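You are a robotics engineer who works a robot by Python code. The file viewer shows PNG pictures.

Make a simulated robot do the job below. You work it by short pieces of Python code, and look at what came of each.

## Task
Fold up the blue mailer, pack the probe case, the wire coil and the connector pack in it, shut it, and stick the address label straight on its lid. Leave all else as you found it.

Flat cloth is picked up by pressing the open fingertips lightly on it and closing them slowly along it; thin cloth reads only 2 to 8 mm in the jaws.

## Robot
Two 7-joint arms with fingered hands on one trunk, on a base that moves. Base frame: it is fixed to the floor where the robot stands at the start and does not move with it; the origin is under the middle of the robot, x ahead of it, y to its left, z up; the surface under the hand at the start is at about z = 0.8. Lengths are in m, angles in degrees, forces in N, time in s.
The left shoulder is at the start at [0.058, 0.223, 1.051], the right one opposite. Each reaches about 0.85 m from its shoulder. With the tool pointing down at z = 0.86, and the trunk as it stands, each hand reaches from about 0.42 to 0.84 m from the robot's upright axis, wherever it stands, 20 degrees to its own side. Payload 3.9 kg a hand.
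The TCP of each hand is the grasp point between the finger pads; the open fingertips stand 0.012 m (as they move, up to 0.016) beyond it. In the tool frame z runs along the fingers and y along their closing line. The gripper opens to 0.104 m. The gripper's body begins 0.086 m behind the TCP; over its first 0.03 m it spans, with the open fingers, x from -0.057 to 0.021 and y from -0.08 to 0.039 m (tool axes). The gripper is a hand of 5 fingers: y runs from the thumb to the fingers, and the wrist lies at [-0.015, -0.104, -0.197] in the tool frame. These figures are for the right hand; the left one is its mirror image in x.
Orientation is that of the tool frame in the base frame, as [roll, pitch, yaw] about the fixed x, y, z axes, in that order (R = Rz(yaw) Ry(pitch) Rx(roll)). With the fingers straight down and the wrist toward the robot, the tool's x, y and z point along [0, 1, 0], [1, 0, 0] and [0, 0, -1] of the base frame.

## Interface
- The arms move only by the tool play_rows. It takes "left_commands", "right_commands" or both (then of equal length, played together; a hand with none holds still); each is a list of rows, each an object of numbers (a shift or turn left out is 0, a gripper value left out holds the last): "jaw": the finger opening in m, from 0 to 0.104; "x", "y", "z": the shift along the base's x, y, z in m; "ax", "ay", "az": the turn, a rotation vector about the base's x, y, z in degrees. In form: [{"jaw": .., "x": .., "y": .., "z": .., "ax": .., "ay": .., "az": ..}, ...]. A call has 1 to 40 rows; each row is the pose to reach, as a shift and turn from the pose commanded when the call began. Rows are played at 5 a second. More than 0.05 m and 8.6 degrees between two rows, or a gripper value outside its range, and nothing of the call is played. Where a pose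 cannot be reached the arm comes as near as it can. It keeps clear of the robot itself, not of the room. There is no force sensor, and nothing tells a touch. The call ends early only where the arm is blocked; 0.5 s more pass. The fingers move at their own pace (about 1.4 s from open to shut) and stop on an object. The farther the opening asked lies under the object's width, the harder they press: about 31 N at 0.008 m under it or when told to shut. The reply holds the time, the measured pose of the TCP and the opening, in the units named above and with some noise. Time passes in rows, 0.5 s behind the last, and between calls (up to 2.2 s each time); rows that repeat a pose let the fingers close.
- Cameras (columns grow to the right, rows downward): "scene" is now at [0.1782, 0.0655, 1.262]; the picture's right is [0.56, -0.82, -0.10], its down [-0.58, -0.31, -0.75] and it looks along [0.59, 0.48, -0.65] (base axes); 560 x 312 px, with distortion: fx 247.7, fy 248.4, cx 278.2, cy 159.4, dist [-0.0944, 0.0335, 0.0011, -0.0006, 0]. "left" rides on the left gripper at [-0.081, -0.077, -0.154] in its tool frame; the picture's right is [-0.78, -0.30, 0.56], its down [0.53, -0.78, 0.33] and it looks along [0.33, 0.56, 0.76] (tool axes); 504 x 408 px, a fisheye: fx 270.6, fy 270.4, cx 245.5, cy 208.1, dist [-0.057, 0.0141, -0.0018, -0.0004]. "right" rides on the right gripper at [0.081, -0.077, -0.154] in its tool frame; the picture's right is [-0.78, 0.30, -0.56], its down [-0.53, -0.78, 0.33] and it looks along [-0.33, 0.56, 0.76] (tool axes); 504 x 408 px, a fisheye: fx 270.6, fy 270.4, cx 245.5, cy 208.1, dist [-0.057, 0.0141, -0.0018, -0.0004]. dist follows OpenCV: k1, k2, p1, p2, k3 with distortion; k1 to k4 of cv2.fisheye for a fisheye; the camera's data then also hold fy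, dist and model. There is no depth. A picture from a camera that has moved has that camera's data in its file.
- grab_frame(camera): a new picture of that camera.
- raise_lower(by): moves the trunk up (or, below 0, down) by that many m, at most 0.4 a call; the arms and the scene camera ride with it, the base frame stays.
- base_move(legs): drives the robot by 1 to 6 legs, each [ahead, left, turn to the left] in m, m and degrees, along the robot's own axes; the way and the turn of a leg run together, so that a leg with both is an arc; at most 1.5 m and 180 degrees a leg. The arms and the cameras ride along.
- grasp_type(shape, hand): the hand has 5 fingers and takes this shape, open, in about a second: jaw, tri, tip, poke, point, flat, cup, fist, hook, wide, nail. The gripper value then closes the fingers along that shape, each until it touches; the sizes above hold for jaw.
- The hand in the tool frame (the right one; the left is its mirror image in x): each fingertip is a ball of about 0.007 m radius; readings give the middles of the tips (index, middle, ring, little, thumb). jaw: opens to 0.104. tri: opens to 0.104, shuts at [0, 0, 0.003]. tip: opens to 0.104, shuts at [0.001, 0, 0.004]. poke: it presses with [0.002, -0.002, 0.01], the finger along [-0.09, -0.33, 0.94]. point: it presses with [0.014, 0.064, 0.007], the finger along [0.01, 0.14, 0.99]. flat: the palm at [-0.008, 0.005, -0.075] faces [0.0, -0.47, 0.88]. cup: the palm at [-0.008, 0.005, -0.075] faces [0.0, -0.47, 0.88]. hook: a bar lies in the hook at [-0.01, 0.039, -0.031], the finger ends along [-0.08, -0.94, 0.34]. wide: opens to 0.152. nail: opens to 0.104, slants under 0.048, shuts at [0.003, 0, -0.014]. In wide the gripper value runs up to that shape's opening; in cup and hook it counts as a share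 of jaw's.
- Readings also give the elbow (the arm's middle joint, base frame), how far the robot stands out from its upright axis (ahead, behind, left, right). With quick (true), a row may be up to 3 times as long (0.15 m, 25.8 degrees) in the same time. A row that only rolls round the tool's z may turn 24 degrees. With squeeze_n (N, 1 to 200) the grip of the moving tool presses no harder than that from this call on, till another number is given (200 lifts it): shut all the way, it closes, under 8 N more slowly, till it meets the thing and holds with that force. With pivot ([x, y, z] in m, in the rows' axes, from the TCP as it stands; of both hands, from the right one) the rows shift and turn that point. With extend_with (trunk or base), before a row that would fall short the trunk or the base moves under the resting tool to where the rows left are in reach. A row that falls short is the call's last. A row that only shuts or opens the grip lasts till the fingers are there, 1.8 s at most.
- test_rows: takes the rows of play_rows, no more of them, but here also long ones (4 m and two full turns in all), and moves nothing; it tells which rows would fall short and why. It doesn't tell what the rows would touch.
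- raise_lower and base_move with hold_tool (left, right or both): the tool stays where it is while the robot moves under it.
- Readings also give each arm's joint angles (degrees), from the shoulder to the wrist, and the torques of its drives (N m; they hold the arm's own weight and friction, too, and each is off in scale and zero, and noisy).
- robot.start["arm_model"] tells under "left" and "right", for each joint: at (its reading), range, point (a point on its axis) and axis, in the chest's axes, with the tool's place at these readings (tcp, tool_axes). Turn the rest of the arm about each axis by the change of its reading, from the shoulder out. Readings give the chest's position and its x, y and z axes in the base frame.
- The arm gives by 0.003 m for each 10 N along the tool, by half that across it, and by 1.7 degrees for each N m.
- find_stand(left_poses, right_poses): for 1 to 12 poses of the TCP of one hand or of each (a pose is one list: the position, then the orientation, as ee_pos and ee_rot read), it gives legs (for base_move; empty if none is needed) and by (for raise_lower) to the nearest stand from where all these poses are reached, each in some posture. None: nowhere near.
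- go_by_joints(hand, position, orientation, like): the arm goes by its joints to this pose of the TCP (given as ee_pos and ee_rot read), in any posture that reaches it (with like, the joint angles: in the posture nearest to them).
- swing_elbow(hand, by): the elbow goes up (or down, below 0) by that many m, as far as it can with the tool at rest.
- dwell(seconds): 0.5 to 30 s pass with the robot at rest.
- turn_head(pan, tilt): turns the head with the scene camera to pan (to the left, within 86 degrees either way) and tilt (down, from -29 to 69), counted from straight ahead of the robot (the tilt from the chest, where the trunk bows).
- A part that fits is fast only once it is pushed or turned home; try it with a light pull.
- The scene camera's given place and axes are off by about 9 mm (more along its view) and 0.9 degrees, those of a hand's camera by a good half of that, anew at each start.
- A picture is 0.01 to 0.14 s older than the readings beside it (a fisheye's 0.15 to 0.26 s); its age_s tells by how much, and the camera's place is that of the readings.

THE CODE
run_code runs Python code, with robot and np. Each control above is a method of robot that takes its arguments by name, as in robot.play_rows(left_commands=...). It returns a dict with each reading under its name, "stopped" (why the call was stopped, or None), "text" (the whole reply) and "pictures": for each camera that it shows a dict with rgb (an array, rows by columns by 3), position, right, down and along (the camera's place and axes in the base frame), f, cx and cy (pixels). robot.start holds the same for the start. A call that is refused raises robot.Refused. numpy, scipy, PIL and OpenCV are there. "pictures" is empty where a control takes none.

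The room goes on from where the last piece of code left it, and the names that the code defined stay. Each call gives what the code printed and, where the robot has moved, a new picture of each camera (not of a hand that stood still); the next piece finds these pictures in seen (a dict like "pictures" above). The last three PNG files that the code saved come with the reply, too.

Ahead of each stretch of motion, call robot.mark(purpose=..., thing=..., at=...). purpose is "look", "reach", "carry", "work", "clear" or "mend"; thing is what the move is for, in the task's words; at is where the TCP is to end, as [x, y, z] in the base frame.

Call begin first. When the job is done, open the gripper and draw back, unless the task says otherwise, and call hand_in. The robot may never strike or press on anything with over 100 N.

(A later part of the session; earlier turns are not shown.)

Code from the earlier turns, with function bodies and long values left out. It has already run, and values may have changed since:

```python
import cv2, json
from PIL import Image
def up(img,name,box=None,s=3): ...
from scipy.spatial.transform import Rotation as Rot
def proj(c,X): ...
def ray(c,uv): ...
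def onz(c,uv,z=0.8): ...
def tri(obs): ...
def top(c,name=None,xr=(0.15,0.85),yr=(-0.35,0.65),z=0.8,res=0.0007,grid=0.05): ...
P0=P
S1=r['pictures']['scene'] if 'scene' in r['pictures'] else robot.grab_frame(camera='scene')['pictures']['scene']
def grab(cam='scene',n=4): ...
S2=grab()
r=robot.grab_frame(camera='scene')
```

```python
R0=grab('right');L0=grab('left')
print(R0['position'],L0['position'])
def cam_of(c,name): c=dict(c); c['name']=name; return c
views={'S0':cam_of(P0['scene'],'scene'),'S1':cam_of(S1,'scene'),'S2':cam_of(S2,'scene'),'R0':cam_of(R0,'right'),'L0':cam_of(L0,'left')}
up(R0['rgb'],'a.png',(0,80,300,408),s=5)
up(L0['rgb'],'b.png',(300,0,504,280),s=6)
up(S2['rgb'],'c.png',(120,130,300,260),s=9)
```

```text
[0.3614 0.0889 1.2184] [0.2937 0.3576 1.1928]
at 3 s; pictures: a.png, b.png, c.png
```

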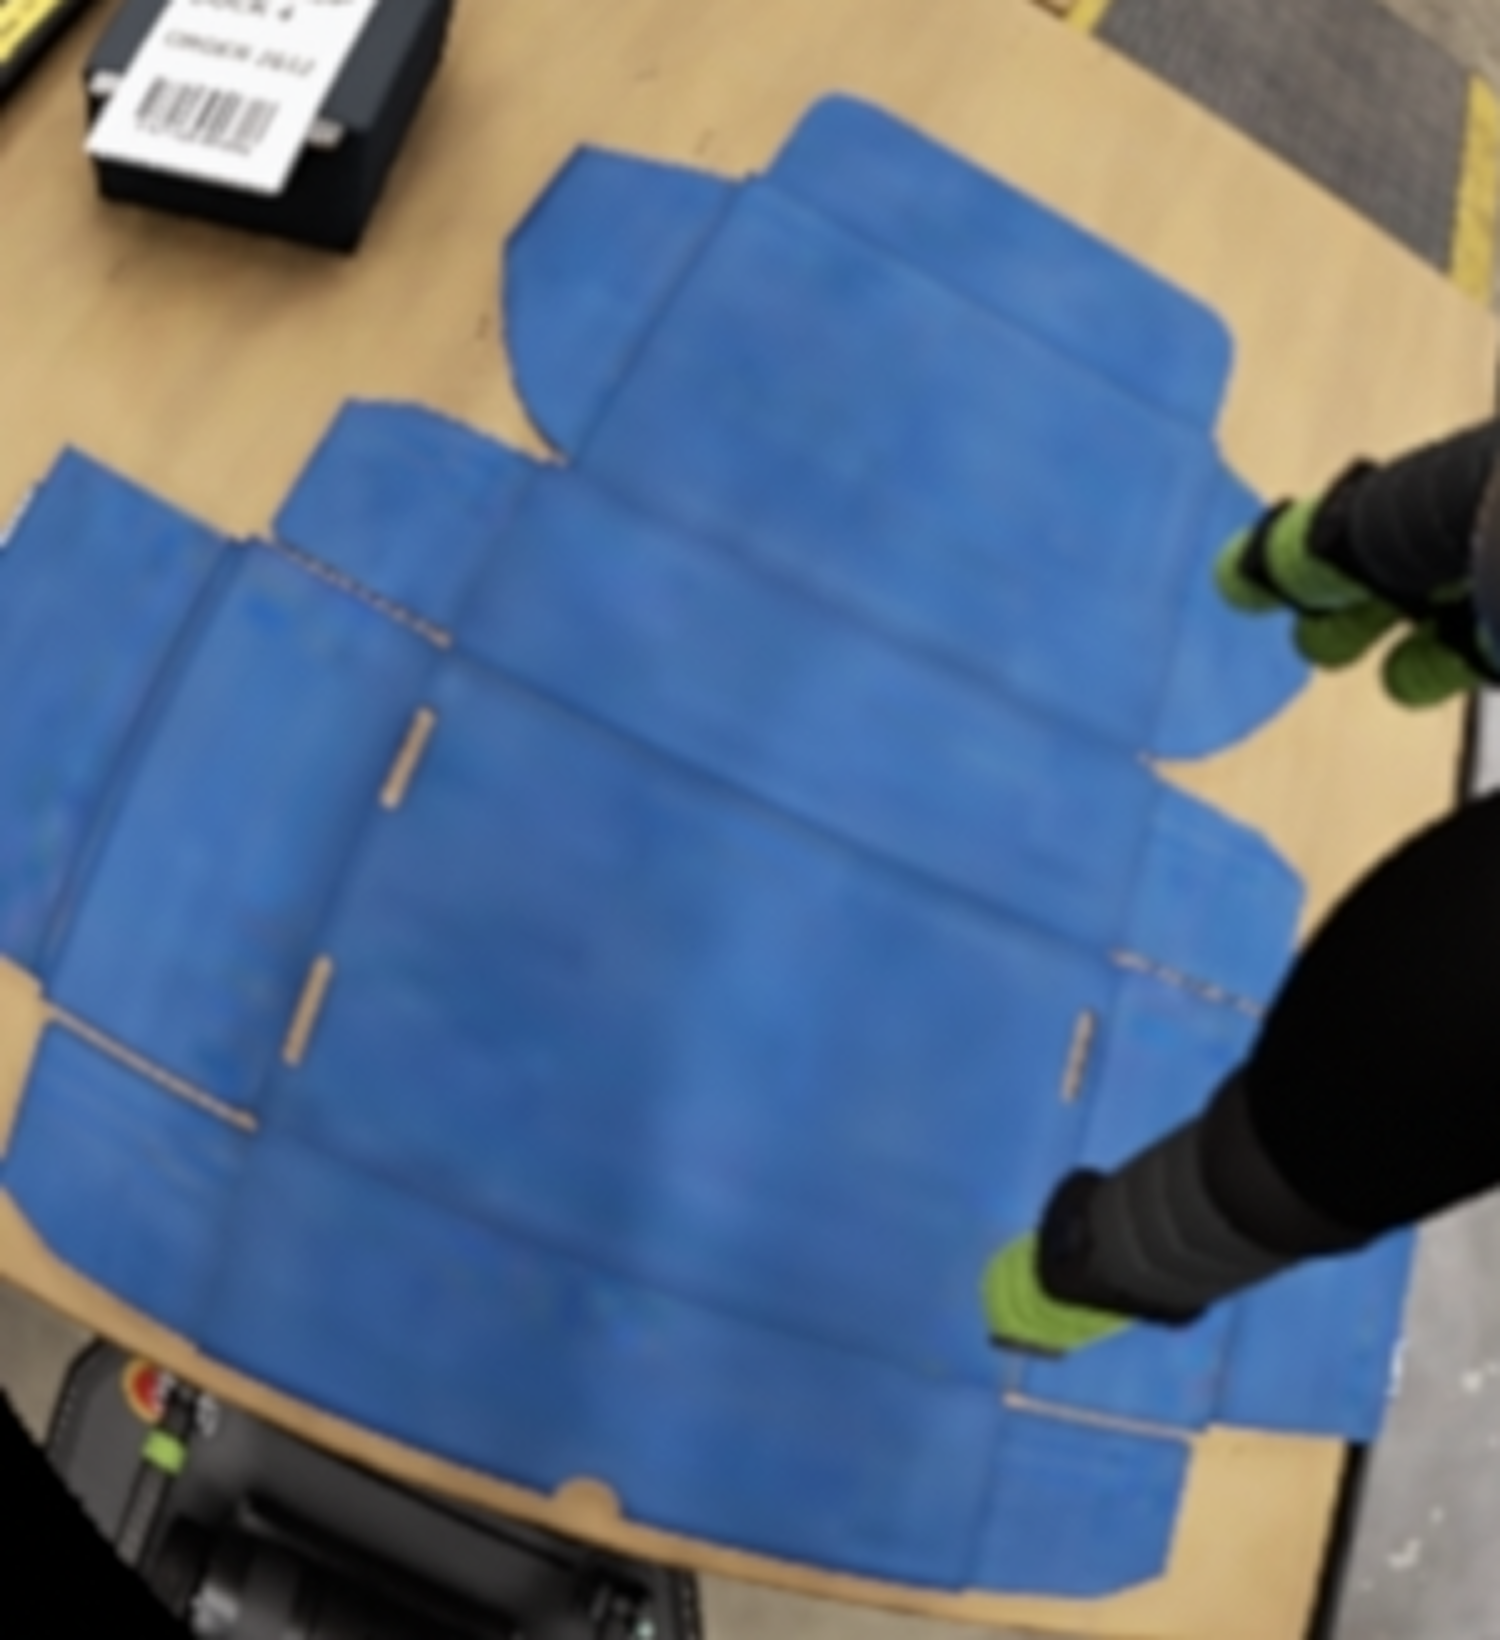

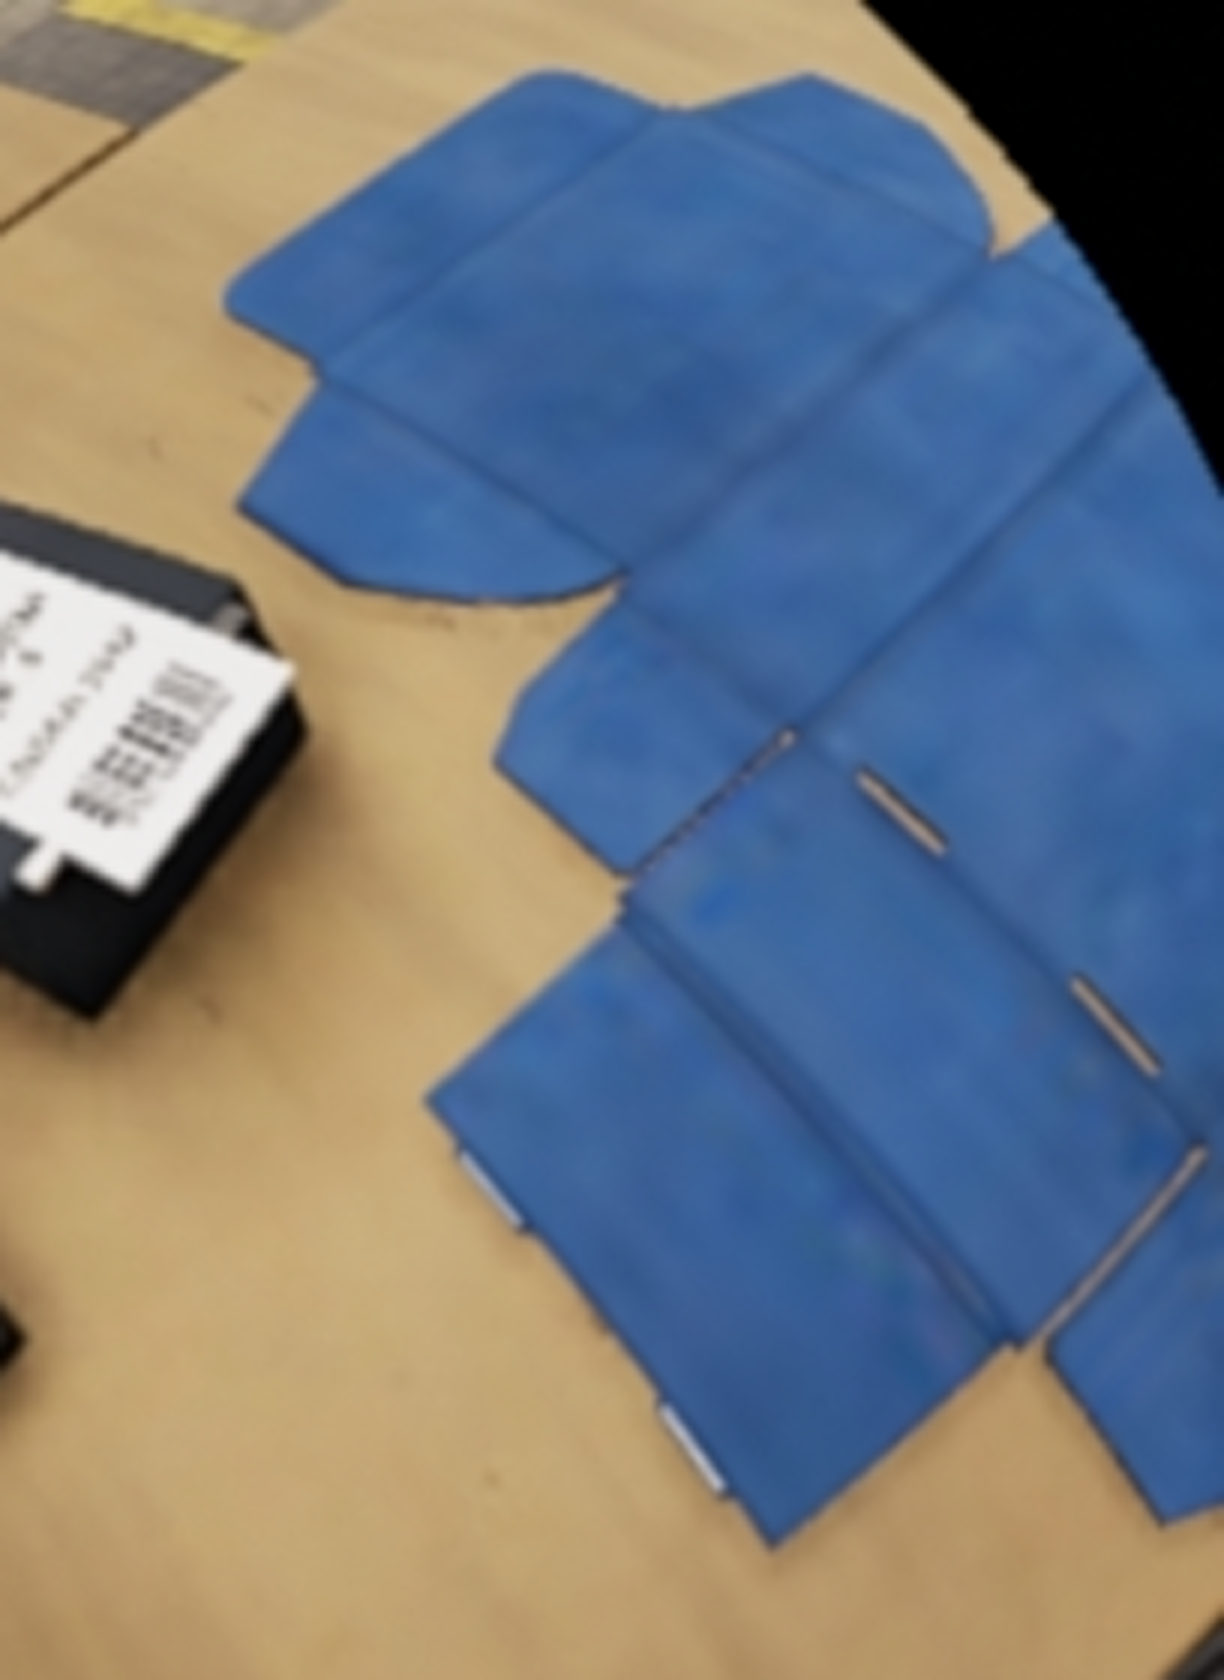

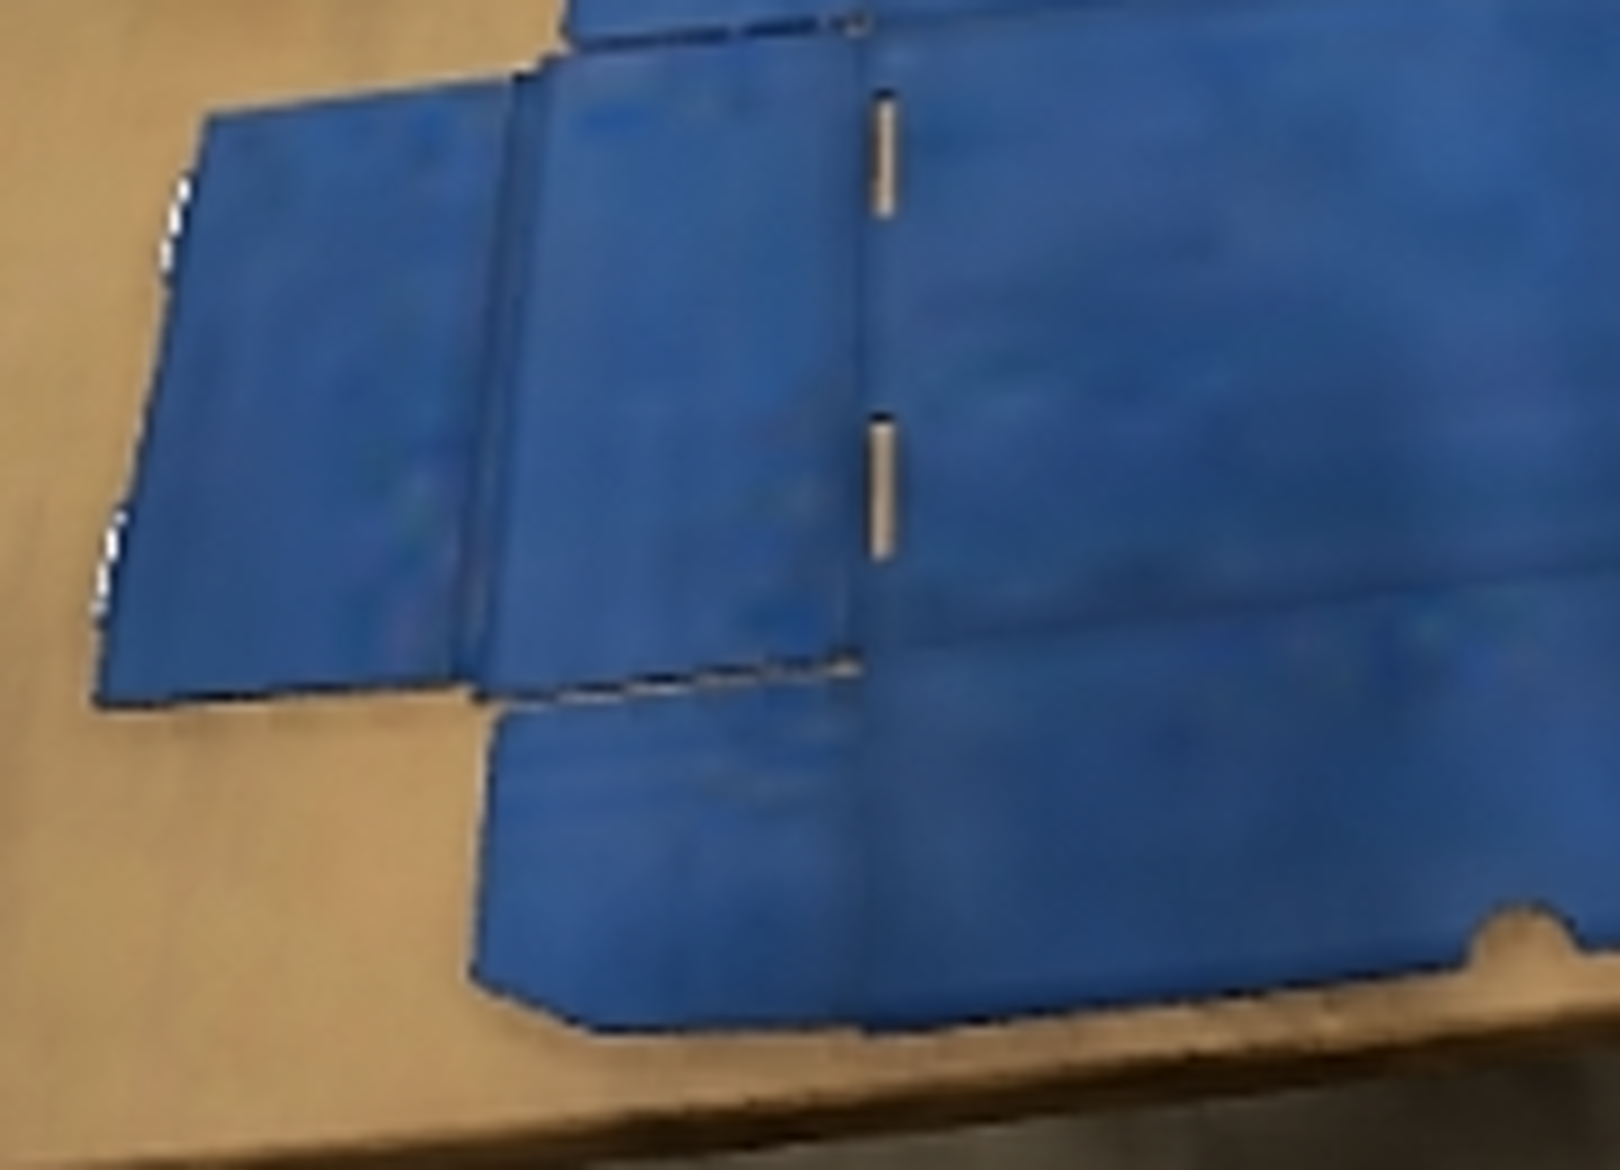

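```python
F={'sLB':(607,705),'sLF':(626,850),'sRB':(1022,653),'sRF':(1039,798),'notch':(854,1003),'LiB':(325,686),'LiF':(357,938),'LFear':(512,1028),'LBear':(454,557),
'Lw1':(452,303),'Lw2':(464,405),'tkL':(565,118),'tkR':(935,72),'Rw1':(1082,225),'Rw2':(1094,325),'RBear':(1139,468),'RiB':(1297,563),'RiF':(1326,820),'RFear':(1192,943),
'cLF':(625,917),'cLB':(587,638),'cRB':(1026,581),'cRF':(1057,866),'jL':(585,508),'jR':(1000,452),'m1':(447,218),'m2':(518,240),'d1':(215,552),'d2':(388,477),'LoB':(462,657),'LoF':(495,933),'tjL':(564,248),'tjR':(962,195)}
F={k:np.array([0.9-v[1]*0.0006,0.5-v[0]*0.0006]) for k,v in F.items()}
def patch(c,xy,h,z=0.8,res=0.0004):
    n=int(h/res); g=np.arange(-n,n+1)*res
    Y,X=np.meshgrid(xy[1]-g,xy[0]-g)
    uv=proj(c,np.c_[X.ravel(),Y.ravel(),np.full(X.size,z)]).reshape(X.shape+(2,)).astype(np.float32)
    ok=(uv[...,0]>0)&(uv[...,0]<c['rgb'].shape[1]-1)&(uv[...,1]>0)&(uv[...,1]<c['rgb'].shape[0]-1)
    im=cv2.remap(c['rgb'],uv[...,0],uv[...,1],cv2.INTER_CUBIC).astype(np.float32)
    return im,ok
def feat(im): return cv2.GaussianBlur(im[...,0]+0.3*im[...,1],(0,0),2)
def t7(p): return np.array([0.85-p[1]*0.0007,0.65-p[0]*0.0007])
seed={'S0':{'sLB':(724,523),'sLF':(738,649),'sRB':(1082,482),'LiB':(478,505),'Lw1':(590,178),'Rw1':(1134,112),'LFear':(641,803)},
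'R0':{'sLB':(721,561),'sLF':(736,683),'sRB':(1071,518),'LiB':(481,545),'Lw1':(592,228),'RFear':(1217,765),'LFear':(640,835),'tkR':(993,45)},
'L0':{'sLB':(718,542),'sLF':(732,666),'LiB':(476,522),'Lw1':(589,203),'Rw1':(1131,141),'LFear':(633,818),'tkR':(1003,14)}}
seed['S1']=None
obs=[]
for vn in ['S0','S1','R0','L0']:
    c=views[vn]
    if seed[vn]:
        A=np.array([np.r_[F[k],1] for k in seed[vn]]); B=np.array([t7(p) for p in seed[vn].values()])
        M=np.linalg.lstsq(A,B,rcond=None)[0]; w=0.006
    else: M=Ms0; w=0.015
    if vn=='S0': Ms0=M
    for k,xy in F.items():
        g=np.r_[xy,1]@M
        h=0.022 if k[0]=='s' else 0.012
        T,ok=patch(views['S2'],xy,h); I,ok2=patch(c,g,h+w)
        if ok2.mean()<0.97: continue
        m=cv2.matchTemplate(feat(I),feat(T),cv2.TM_CCOEFF_NORMED)
        _,mx,_,loc=cv2.minMaxLoc(m); cc=(m.shape[0]-1)/2
        if mx<(0.7 if k[0]=='m' else 0.88) or min(loc)==0 or max(loc)==m.shape[0]-1: continue
        q=g-np.array([loc[1]-cc,loc[0]-cc])*0.0004
        obs.append((vn,k,proj(c,np.r_[q,0.8])[0]))
for k,xy in F.items(): obs.append(('S2',k,proj(views['S2'],np.r_[xy,0.8])[0]))
from collections import Counter
print(Counter(o[0] for o in obs))
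from scipy.optimize import least_squares
def corr(c,d):
    c=dict(c); R=np.array([c['right'],c['down'],c['along']])
    u,_,vt=np.linalg.svd(R); R=u@vt
    c['position']=c['position']+d[:3]@R
    R2=Rot.from_rotvec(d[3:]).as_matrix().T@R
    c['right'],c['down'],c['along']=R2
    return c
keys=[k for k in F if sum(o[1]==k for o in obs)>=2]
ob=[o for o in obs if o[1] in keys]
names=['scene','right','left']; vns=list(views)
sig={'scene':np.r_[.004,.004,.007,[np.radians(.55)]*3],'right':np.r_[.0025,.0025,.004,[np.radians(.33)]*3],'left':np.r_[.0025,.0025,.004,[np.radians(.33)]*3]}
sv=np.r_[[.0007]*3,[np.radians(.12)]*3]
def res(p):
    D={n:p[6*i:6*i+6] for i,n in enumerate(names)}
    E={n:p[18+6*i:24+6*i] for i,n in enumerate(vns)}
    X=p[18+6*len(vns):].reshape(-1,3)
    C={vn:corr(views[vn],D[views[vn]['name']]+E[vn]) for vn in vns}
    r=[(proj(C[vn],X[keys.index(k)])[0]-uv)/0.35 for vn,k,uv in ob]
    r+= [D[n]/sig[n] for n in names]+[E[v]/sv for v in vns]
    zs=np.array([X[keys.index(k),2] for k in ['sLB','sLF','sRB','sRF','cLF','cLB','cRB','cRF'] if k in keys]); r.append((zs-zs.mean())/0.0005)
    return np.concatenate(r)
p0=np.r_[np.zeros(18+6*len(vns)),np.array([np.r_[F[k],0.8] for k in keys]).ravel()]
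s=least_squares(res,p0,loss='soft_l1',x_scale=0.01)
np.set_printoptions(precision=4,suppress=True,linewidth=150)
for i,n in enumerate(names): print(n,s.x[6*i:6*i+3],np.degrees(s.x[6*i+3:6*i+6]))
X=s.x[18+6*len(vns):].reshape(-1,3); rr=res(s.x)[:2*len(ob)].reshape(-1,2)*0.35
for k,x in zip(keys,X): print(k,x,[(o[0],round(float(np.linalg.norm(r_)),1)) for o,r_ in zip(ob,rr) if o[1]==k])
CAL={n:s.x[6*i:6*i+6] for i,n in enumerate(names)}
```

```text
Counter({'S2': 33, 'S0': 25, 'R0': 24, 'L0': 22, 'S1': 13})
scene [-0.0049  0.0052 -0.0041] [-0.6874 -0.1181  0.5109]
right [ 0.0029 -0.0044  0.0019] [0.2048 0.676  0.3161]
left [ 0.0021  0.0013 -0.0012] [-0.3063 -0.037  -0.0566]
sLB [0.4699 0.1439 0.7919] [('S0', 0.1), ('R0', 0.1), ('L0', 0.1), ('S2', 0.2)]
sLF [0.3821 0.1329 0.792 ] [('S0', 0.2), ('R0', 0.2), ('L0', 0.0), ('S2', 0.1)]
sRB [ 0.4983 -0.1089  0.792 ] [('S0', 0.1), ('R0', 0.2), ('S2', 0.1)]
notch [ 0.288  -0.0058  0.7916] [('R0', 0.0), ('S2', 0.0)]
LiB [0.4822 0.3149 0.7927] [('S0', 0.1), ('S1', 0.2), ('R0', 0.2), ('L0', 0.2), ('S2', 0.2)]
LiF [0.3299 0.2975 0.793 ] [('S0', 0.1), ('S1', 0.1), ('L0', 0.2), ('S2', 0.1)]
LFear [0.2742 0.2036 0.792 ] [('S0', 0.1), ('L0', 0.1), ('S2', 0.1)]
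LBear [0.5591 0.2356 0.7921] [('S0', 0.1), ('S1', 0.2), ('R0', 0.1), ('L0', 0.3), ('S2', 0.2)]
Lw1 [0.7119 0.2348 0.7914] [('S0', 0.1), ('S1', 0.1), ('R0', 0.2), ('L0', 0.1), ('S2', 0.2)]
Lw2 [0.6524 0.2287 0.7905] [('S0', 0.1), ('S1', 0.1), ('R0', 0.3), ('L0', 0.2), ('S2', 0.1)]
tkL [0.8195 0.1656 0.7925] [('S0', 0.1), ('S1', 0.1), ('R0', 0.2), ('L0', 0.1), ('S2', 0.3)]
tkR [ 0.8425 -0.0572  0.7936] [('S0', 0.4), ('R0', 0.3), ('L0', 0.1), ('S2', 0.2)]
Rw1 [ 0.7527 -0.1456  0.7921] [('S0', 0.1), ('L0', 0.2), ('S2', 0.1)]
Rw2 [ 0.6907 -0.1516  0.7941] [('S0', 0.3), ('R0', 0.7), ('L0', 0.3), ('S2', 0.1)]
RBear [ 0.6103 -0.1814  0.7891] [('S0', 0.2), ('R0', 0.1), ('S2', 0.3)]
RiF [ 0.394  -0.2895  0.7965] [('R0', 0.2), ('S2', 0.2)]
RFear [ 0.3214 -0.2097  0.7952] [('R0', 0.0), ('S2', 0.0)]
cLF [0.3417 0.1338 0.7919] [('S0', 0.2), ('R0', 0.2), ('S2', 0.2)]
cRB [ 0.5408 -0.1107  0.792 ] [('S0', 0.2), ('S2', 0.3)]
jL [0.5874 0.1544 0.7931] [('S0', 0.2), ('S1', 0.2), ('R0', 1.0), ('L0', 0.2), ('S2', 0.3)]
jR [ 0.6215 -0.0969  0.7886] [('S0', 0.7), ('R0', 0.8), ('L0', 0.2), ('S2', 0.2)]
m1 [0.7667 0.239  0.7884] [('S0', 0.1), ('S1', 0.1), ('R0', 0.2), ('L0', 0.1), ('S2', 0.1)]
m2 [0.7532 0.1955 0.7888] [('S0', 0.2), ('S1', 0.1), ('R0', 0.4), ('L0', 0.1), ('S2', 0.1)]
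d1 [0.5634 0.3798 0.7942] [('S0', 0.1), ('S1', 0.2), ('R0', 0.2), ('L0', 0.4), ('S2', 0.2)]
d2 [0.6061 0.2732 0.7958] [('S0', 0.1), ('S1', 0.4), ('R0', 0.2), ('L0', 0.5), ('S2', 0.4)]
LoB [0.499  0.231  0.7925] [('S0', 0.1), ('S1', 0.1), ('R0', 0.3), ('L0', 0.2), ('S2', 0.1)]
LoF [0.3324 0.2133 0.7917] [('S0', 0.1), ('L0', 0.1), ('S2', 0.1)]
tjL [0.7443 0.1668 0.791 ] [('S0', 0.3), ('S1', 0.3), ('R0', 0.2), ('L0', 0.2), ('S2', 0.1)]
tjR [ 0.772  -0.0736  0.7917] [('R0', 0.1), ('L0', 0.1), ('S2', 0.1)]
at 3 s; pictures: none, as the robot has not moved
```

```python
import time
XF=dict(zip(keys,X))
def cc(c,name): return corr(c,CAL[name])
ctr=(XF['sLF']+XF['sRB'])/2; yawB=np.radians(6.5)
def Rz(a): return Rot.from_euler('z',a).as_matrix()
BOX={'o':np.array([ctr[0],ctr[1],0.789]),'yaw':yawB}
def b2w(p): return BOX['o']+np.asarray(p,float)@Rz(BOX['yaw']).T
def w2b(p): return (np.asarray(p,float)-BOX['o'])@Rz(BOX['yaw'])
for k in keys: print(k,w2b(XF[k]))
def topb(c,name=None,ur=(-0.2,0.42),vr=(-0.35,0.35),h=0.003,res=0.0005,grid=0.02):
    us=np.arange(ur[1],ur[0],-res); vs=np.arange(vr[1],vr[0],-res)
    V,U=np.meshgrid(vs,us)
    uv=proj(c,b2w(np.c_[U.ravel(),V.ravel(),np.full(U.size,h)])).reshape(U.shape+(2,)).astype(np.float32)
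    im=cv2.remap(c['rgb'],uv[...,0],uv[...,1],cv2.INTER_CUBIC)
    if grid:
        ov=im.copy()
        for x in np.arange(np.ceil(ur[0]/grid)*grid,ur[1],grid):
            r=int(round((ur[1]-x)/res)); cv2.line(ov,(0,r),(im.shape[1],r),(255,255,255),1)
            for I in (im,ov): cv2.putText(I,'%d'%round(x*1000),(2,r-2),0,0.4,(255,0,0),1)
        for y in np.arange(np.ceil(vr[0]/grid)*grid,vr[1],grid):
            q=int(round((vr[1]-y)/res)); cv2.line(ov,(q,0),(q,im.shape[0]),(255,255,255),1)
            for I in (im,ov): cv2.putText(I,'%d'%round(y*1000),(q+2,12),0,0.4,(255,0,0),1)
        im=cv2.addWeighted(im,0.82,ov,0.18,0)
    if name: Image.fromarray(im).save(name)
    return im
topb(cc(S2,'scene'),'a.png'); topb(cc(R0,'right'),'b.png');
```

```text
sLB [0.0444 0.1276 0.0029]
sLF [-0.0441  0.1267  0.003 ]
sRB [ 0.0441 -0.1267  0.003 ]
notch [-0.1532 -0.0005  0.0026]
LiB [0.076  0.2962 0.0037]
LiF [-0.0773  0.2961  0.004 ]
LFear [-0.1432  0.2092  0.003 ]
LBear [0.1435 0.2087 0.0031]
Lw1 [0.2952 0.1906 0.0024]
Lw2 [0.2354 0.1913 0.0015]
tkL [0.3942 0.1097 0.0035]
tkR [ 0.3919 -0.1143  0.0046]
Rw1 [ 0.2926 -0.192   0.0031]
Rw2 [ 0.2303 -0.1909  0.0051]
RBear [ 0.1471 -0.2114  0.0001]
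RiF [-0.0801 -0.2944  0.0075]
RFear [-0.1431 -0.2068  0.0062]
cLF [-0.084   0.1322  0.0029]
cRB [ 0.086  -0.1333  0.003 ]
jL [0.1623 0.1248 0.0041]
jR [ 0.1678 -0.1288 -0.0004]
m1 [ 0.3501  0.1886 -0.0006]
m2 [ 0.3318  0.1469 -0.0002]
d1 [0.1641 0.3515 0.0052]
d2 [0.1944 0.2407 0.0068]
LoB [0.0832 0.2109 0.0035]
LoF [-0.0843  0.2121  0.0027]
tjL [0.3197 0.1193 0.002 ]
tjR [ 0.32   -0.1226  0.0027]
at 3 s; pictures: a.png, b.png
```

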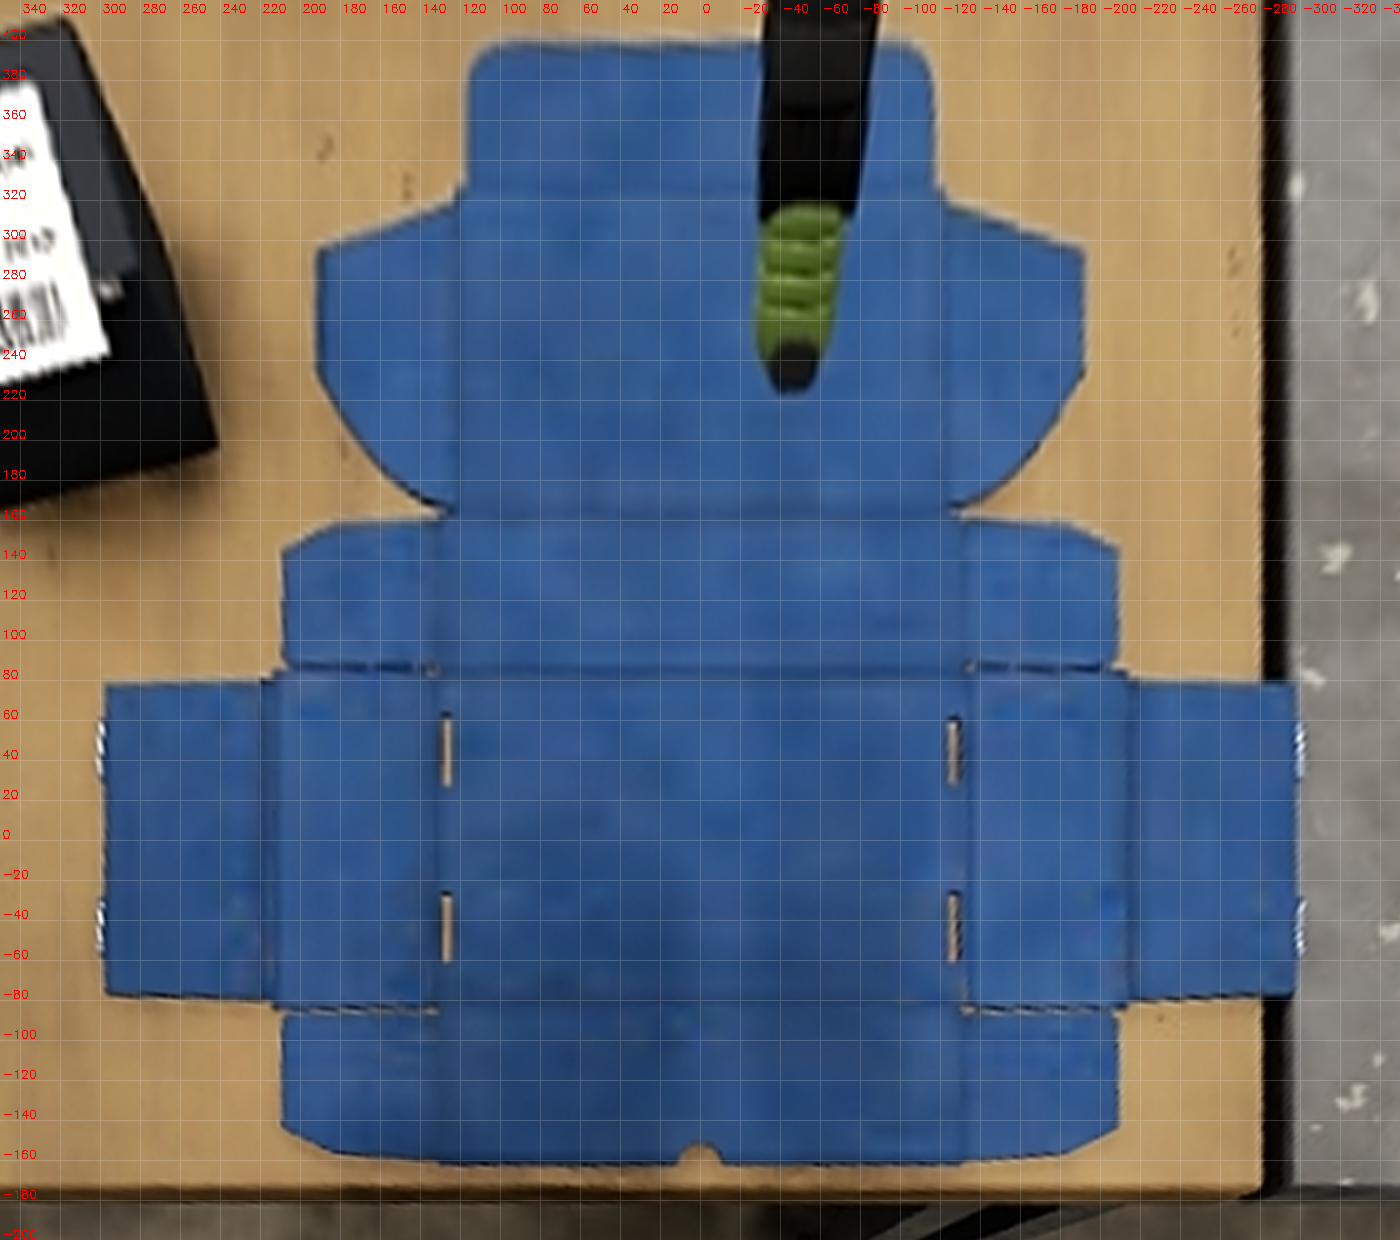

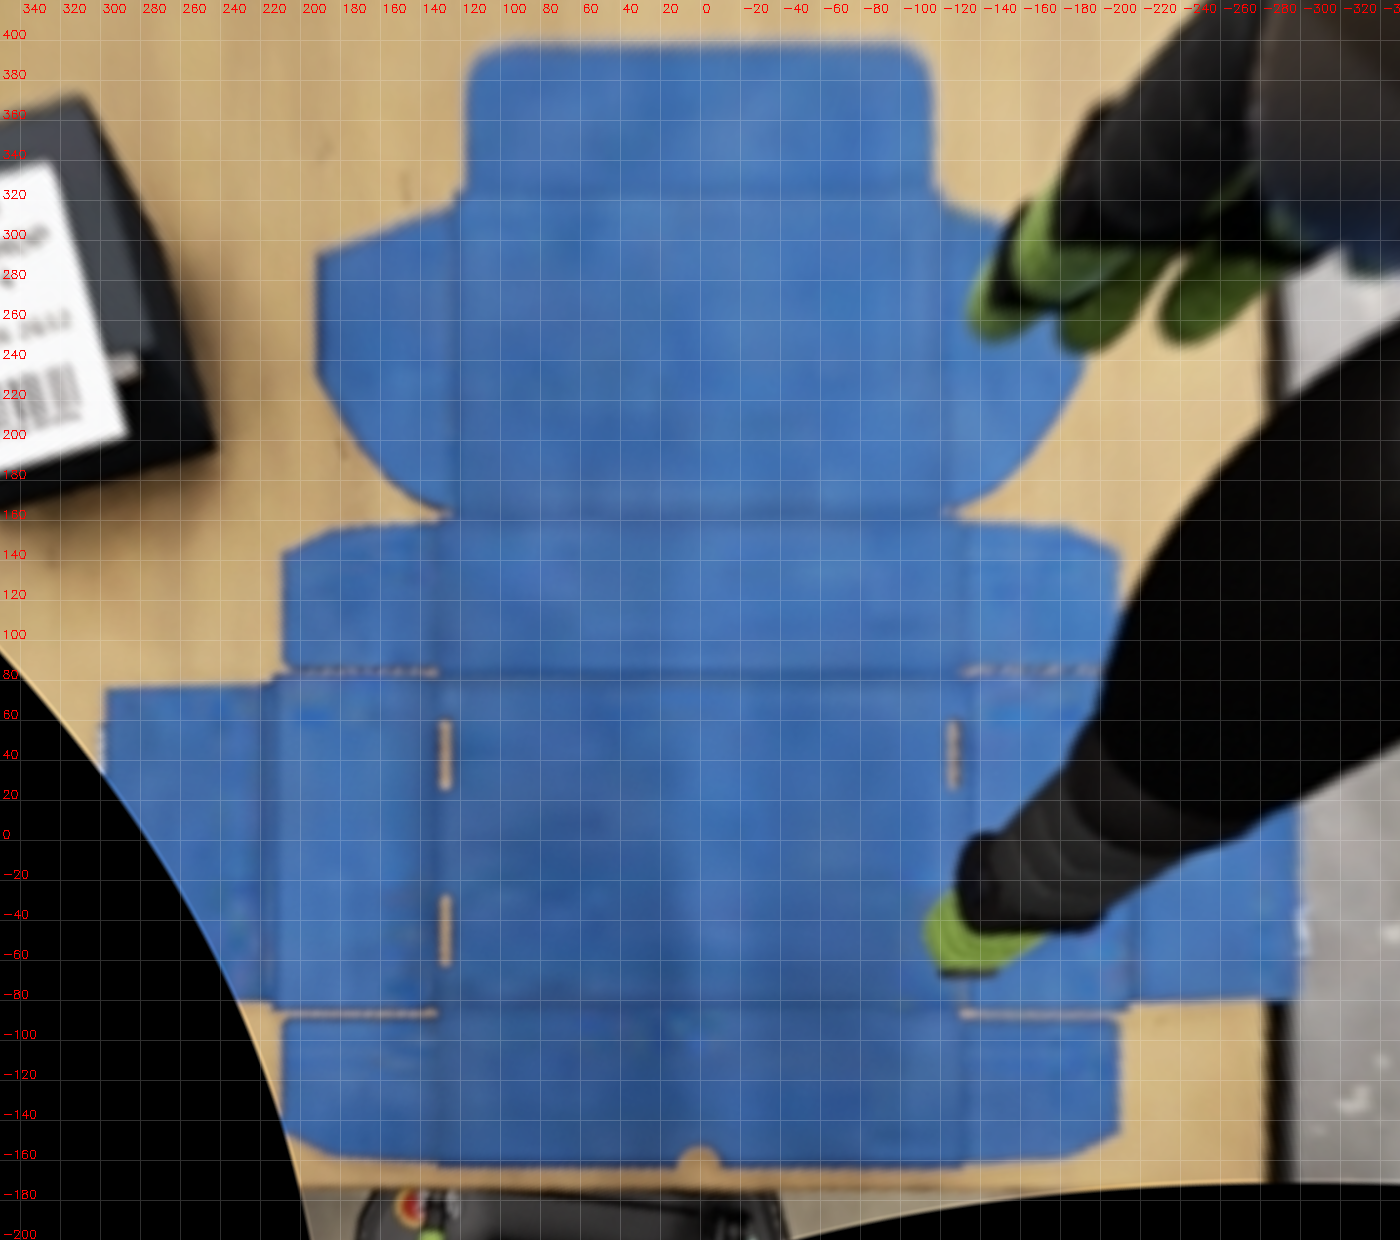

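```python
def pose(r,h):
    return np.array(r[h+'_ee_pos']),Rot.from_euler('xyz',r[h+'_ee_rot'],degrees=True).as_matrix()
def crop(c,ctr,hw,s,pts=None,hh=None):
    hh=hh or hw
    M=np.array([[1/s,0,ctr[0]-hw],[0,1/s,ctr[1]-hh]],float)
    im=cv2.warpAffine(c['rgb'],M,(int(2*hw*s),int(2*hh*s)),flags=cv2.INTER_CUBIC|cv2.WARP_INVERSE_MAP)
    im=(255*(im/255.)**0.7).astype(np.uint8)
    if pts is not None:
        for X_ in pts:
            uv=proj(c,X_)[0]; d=np.linalg.norm(X_-c['position'])
            q=((uv-[ctr[0]-hw,ctr[1]-hh])*s).round().astype(int)
            cv2.circle(im,tuple(map(int,q)),2,(255,0,0),-1); cv2.circle(im,tuple(map(int,q)),int(0.007/d*c['f']*s),(255,0,0),1)
    return im
st=robot.start
ims=[]
for c,n,h in [(P0['scene'],'scene','right'),(S2,'scene','right'),(R0,'right','right'),(P0['scene'],'scene','left'),(S1,'scene','left'),(L0,'left','left')]:
    p,R=pose(st,h); tips=p+np.array(st[h+'_fingertips'])@R.T
    c2=cc(c,n)
    ims.append(crop(c2,proj(c2,tips[4])[0]+[0,-8],30,9,tips))
Image.fromarray(np.vstack([np.hstack(ims[:3]),np.hstack(ims[3:])])).save('a.png')
ims=[]
for c,n,h in [(R0,'right','right'),(P0['scene'],'scene','left'),(L0,'left','left')]:
    p,R=pose(st,h); tips=p+np.array(st[h+'_fingertips'])@R.T
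    c2=cc(c,n)
    ims.append(crop(c2,proj(c2,tips[1])[0]+[0,-8],34,8,tips))
Image.fromarray(np.hstack(ims)).save('b.png')
```

```text
at 3 s; pictures: a.png, b.png
```

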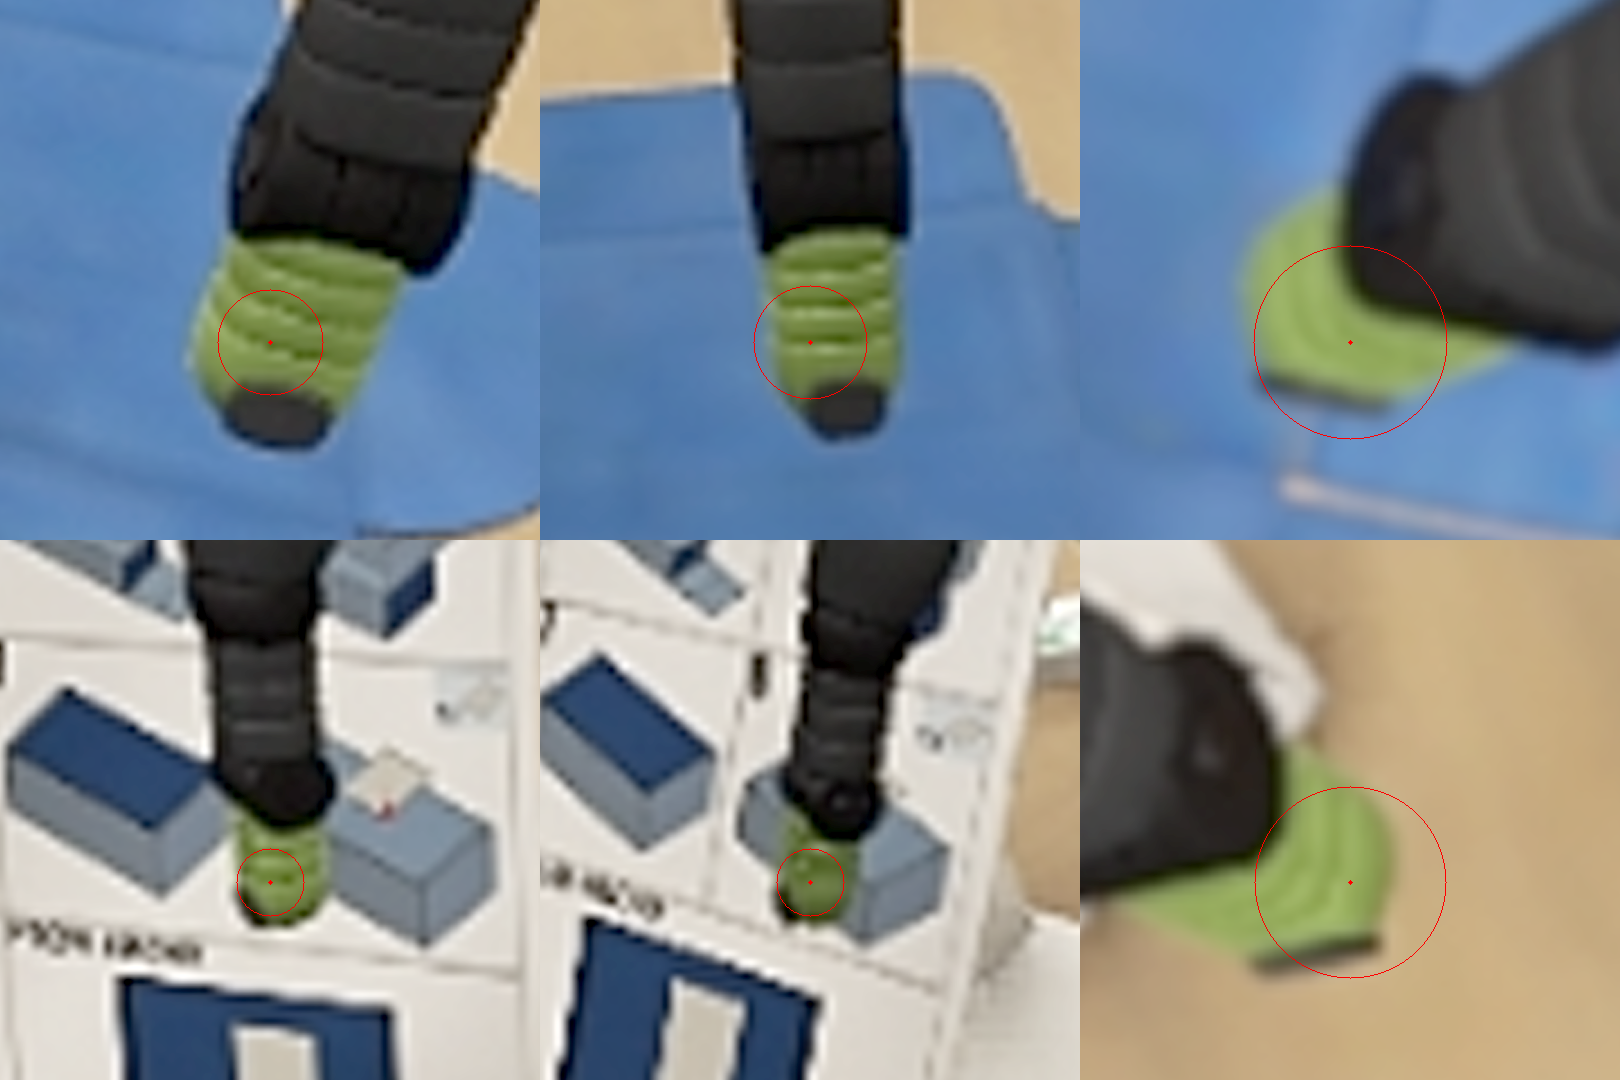

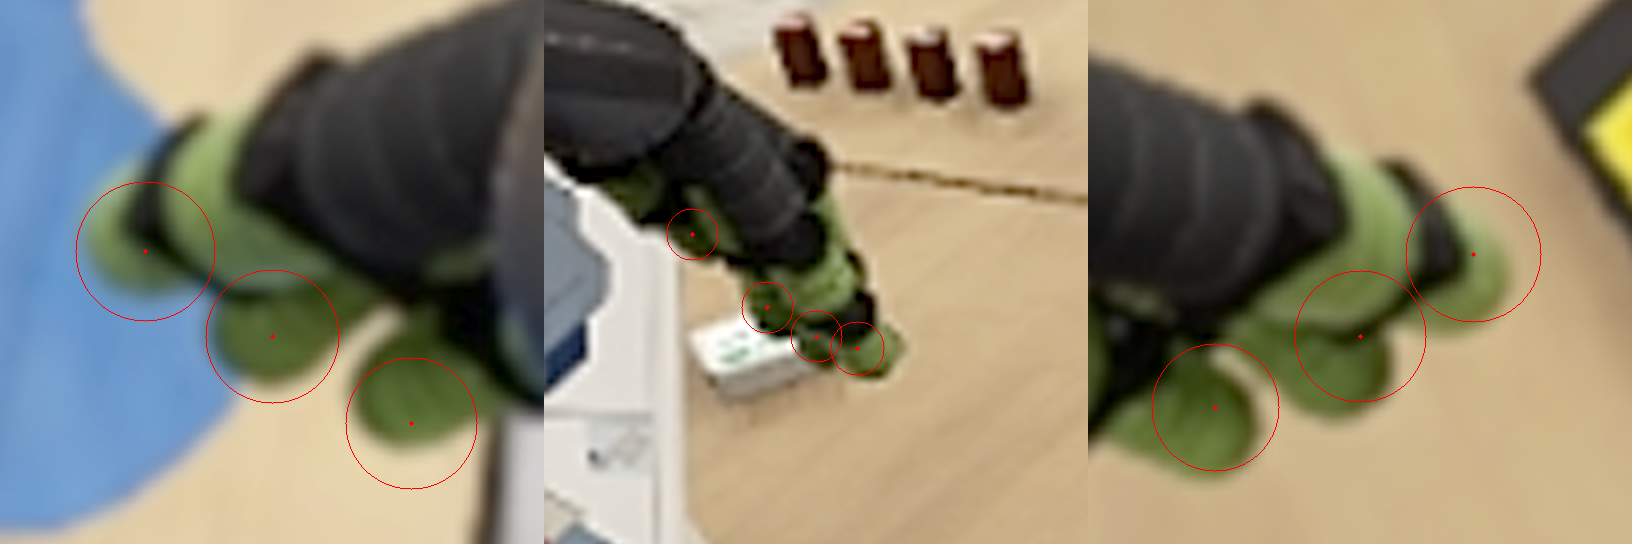

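```python
AM=robot.start['arm_model']
def rodr(a,t):
    K=np.array([[0,-a[2],a[1]],[a[2],0,-a[0]],[-a[1],a[0],0]]); return np.eye(3)+np.sin(t)*K+(1-np.cos(t))*K@K
class Arm:
    def __init__(s,h):
        m=AM[h]; s.h=h; s.q0=np.radians(m['at']); s.lim=np.radians(m['range']); s.P=np.array(m['point']); s.A=np.array(m['axis']); s.A/=np.linalg.norm(s.A,axis=1)[:,None]
        s.t=np.array(m['tcp']); u,_,vt=np.linalg.svd(np.array(m['tool_axes']).T); s.R=u@vt
    def fk(s,q):
        R=np.eye(3); p=np.zeros(3); Ps=[];As=[]
        for i in range(7):
            Ps.append(R@s.P[i]+p); As.append(R@s.A[i])
            Ri=rodr(s.A[i],q[i]-s.q0[i]); p=p+R@(s.P[i]-Ri@s.P[i]); R=R@Ri
        return R@s.t+p,R@s.R,np.array(Ps),np.array(As)
    def ik(s,pt,Rt,q,it=60,mid=0.03):
        q=q.copy()
        for k in range(it):
            p,R,Ps,As=s.fk(q)
            e=np.r_[pt-p,0.3*Rot.from_matrix(Rt@R.T).as_rotvec()]
            J=np.vstack([np.cross(As,p-Ps).T,0.3*As.T])
            Ji=J.T@np.linalg.inv(J@J.T+1e-4*np.eye(6))
            g=(1/np.maximum(q-s.lim[:,0],0.05)**2-1/np.maximum(s.lim[:,1]-q,0.05)**2)
            g=np.clip(g*mid,-0.1,0.1)*(k<it-10)
            dq=Ji@e+(np.eye(7)-Ji@J)@g
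            dq*=min(1,0.4/np.abs(dq).max()+1e-9) if np.abs(dq).max()>0 else 1
            q=np.clip(q+dq,s.lim[:,0],s.lim[:,1])
        p,R,Ps,As=s.fk(q)
        return q,np.linalg.norm(pt-p),np.degrees(np.linalg.norm(Rot.from_matrix(Rt@R.T).as_rotvec())),Ps
ARM={h:Arm(h) for h in ['left','right']}
def chest(r):
    Rc=np.array(r['chest axes']).T; u,_,vt=np.linalg.svd(Rc); return np.array(r['chest position']),u@vt
pc,Rc=chest(st)
off=[]
for h in ARM:
    p,R,Ps,As=ARM[h].fk(np.radians(st[h+'_joint angles']))
    off.append(Rc.T@(np.array(st[h+'_ee_pos'])-pc)-p); print(h,off[-1],Rc@(Ps[3]+off[-1])+pc,st[h+'_elbow'],Rc@(Ps[1]+off[-1])+pc, R.T@(Ps[5]-p))
COFF=np.mean(off,0)
def ori(yaw=0,pitch=0,roll=0):
    # box-frame tool orientation: yaw of tool y from +u, pitch tips the fingers toward +y, roll about tool y
    R0_=np.array([[0,1,0],[1,0,0],[0,0,-1]],float).T
    return Rz(BOX['yaw']+np.radians(yaw))@Rot.from_euler('y',-pitch,degrees=True).as_matrix()@R0_@Rot.from_euler('y',roll,degrees=True).as_matrix()
def eul(R): return list(Rot.from_matrix(R).as_euler('xyz',degrees=True))
print(ori(0,45))
for p,o in [((0.375,-0.06,0.005),ori(0,0)),((0.335,-0.06,0.005),ori(0,0)),((0.29,-0.13,0.005),ori(0,0)),((-0.12,-0.03,0.05),ori(0,30))]:
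    r=robot.find_stand(right_poses=[list(b2w(p))+eul(o)])
    print(p,r['text'])
```

```text
left [ 0.0183  0.0072 -0.0041] [0.0963 0.555  1.0049] [0.0784, 0.5494, 1.0106] [0.075  0.2299 1.0444] [ 0.015  -0.1044 -0.1973]
right [ 0.0184  0.0083 -0.0027] [ 0.3744 -0.2882  1.1599] [0.3575, -0.2959, 1.1642] [ 0.0754 -0.2151  1.0458] [-0.015  -0.1044 -0.1972]
[[-0.1132  0.7026  0.7026]
 [ 0.9936  0.08    0.08  ]
 [ 0.      0.7071 -0.7071]]
(0.375, -0.06, 0.005) legs: [[0.075, 0.075, 0.0], [0.0, 0.0, 15.0]]
by: -0.1
(0.335, -0.06, 0.005) legs: [[0.15, 0.075, 0.0]]
by: 0.0
(0.29, -0.13, 0.005) legs: [[0.075, 0.0, 0.0]]
by: -0.1
(-0.12, -0.03, 0.05) legs: []
by: 0.1
at 3 s; pictures: scene
```

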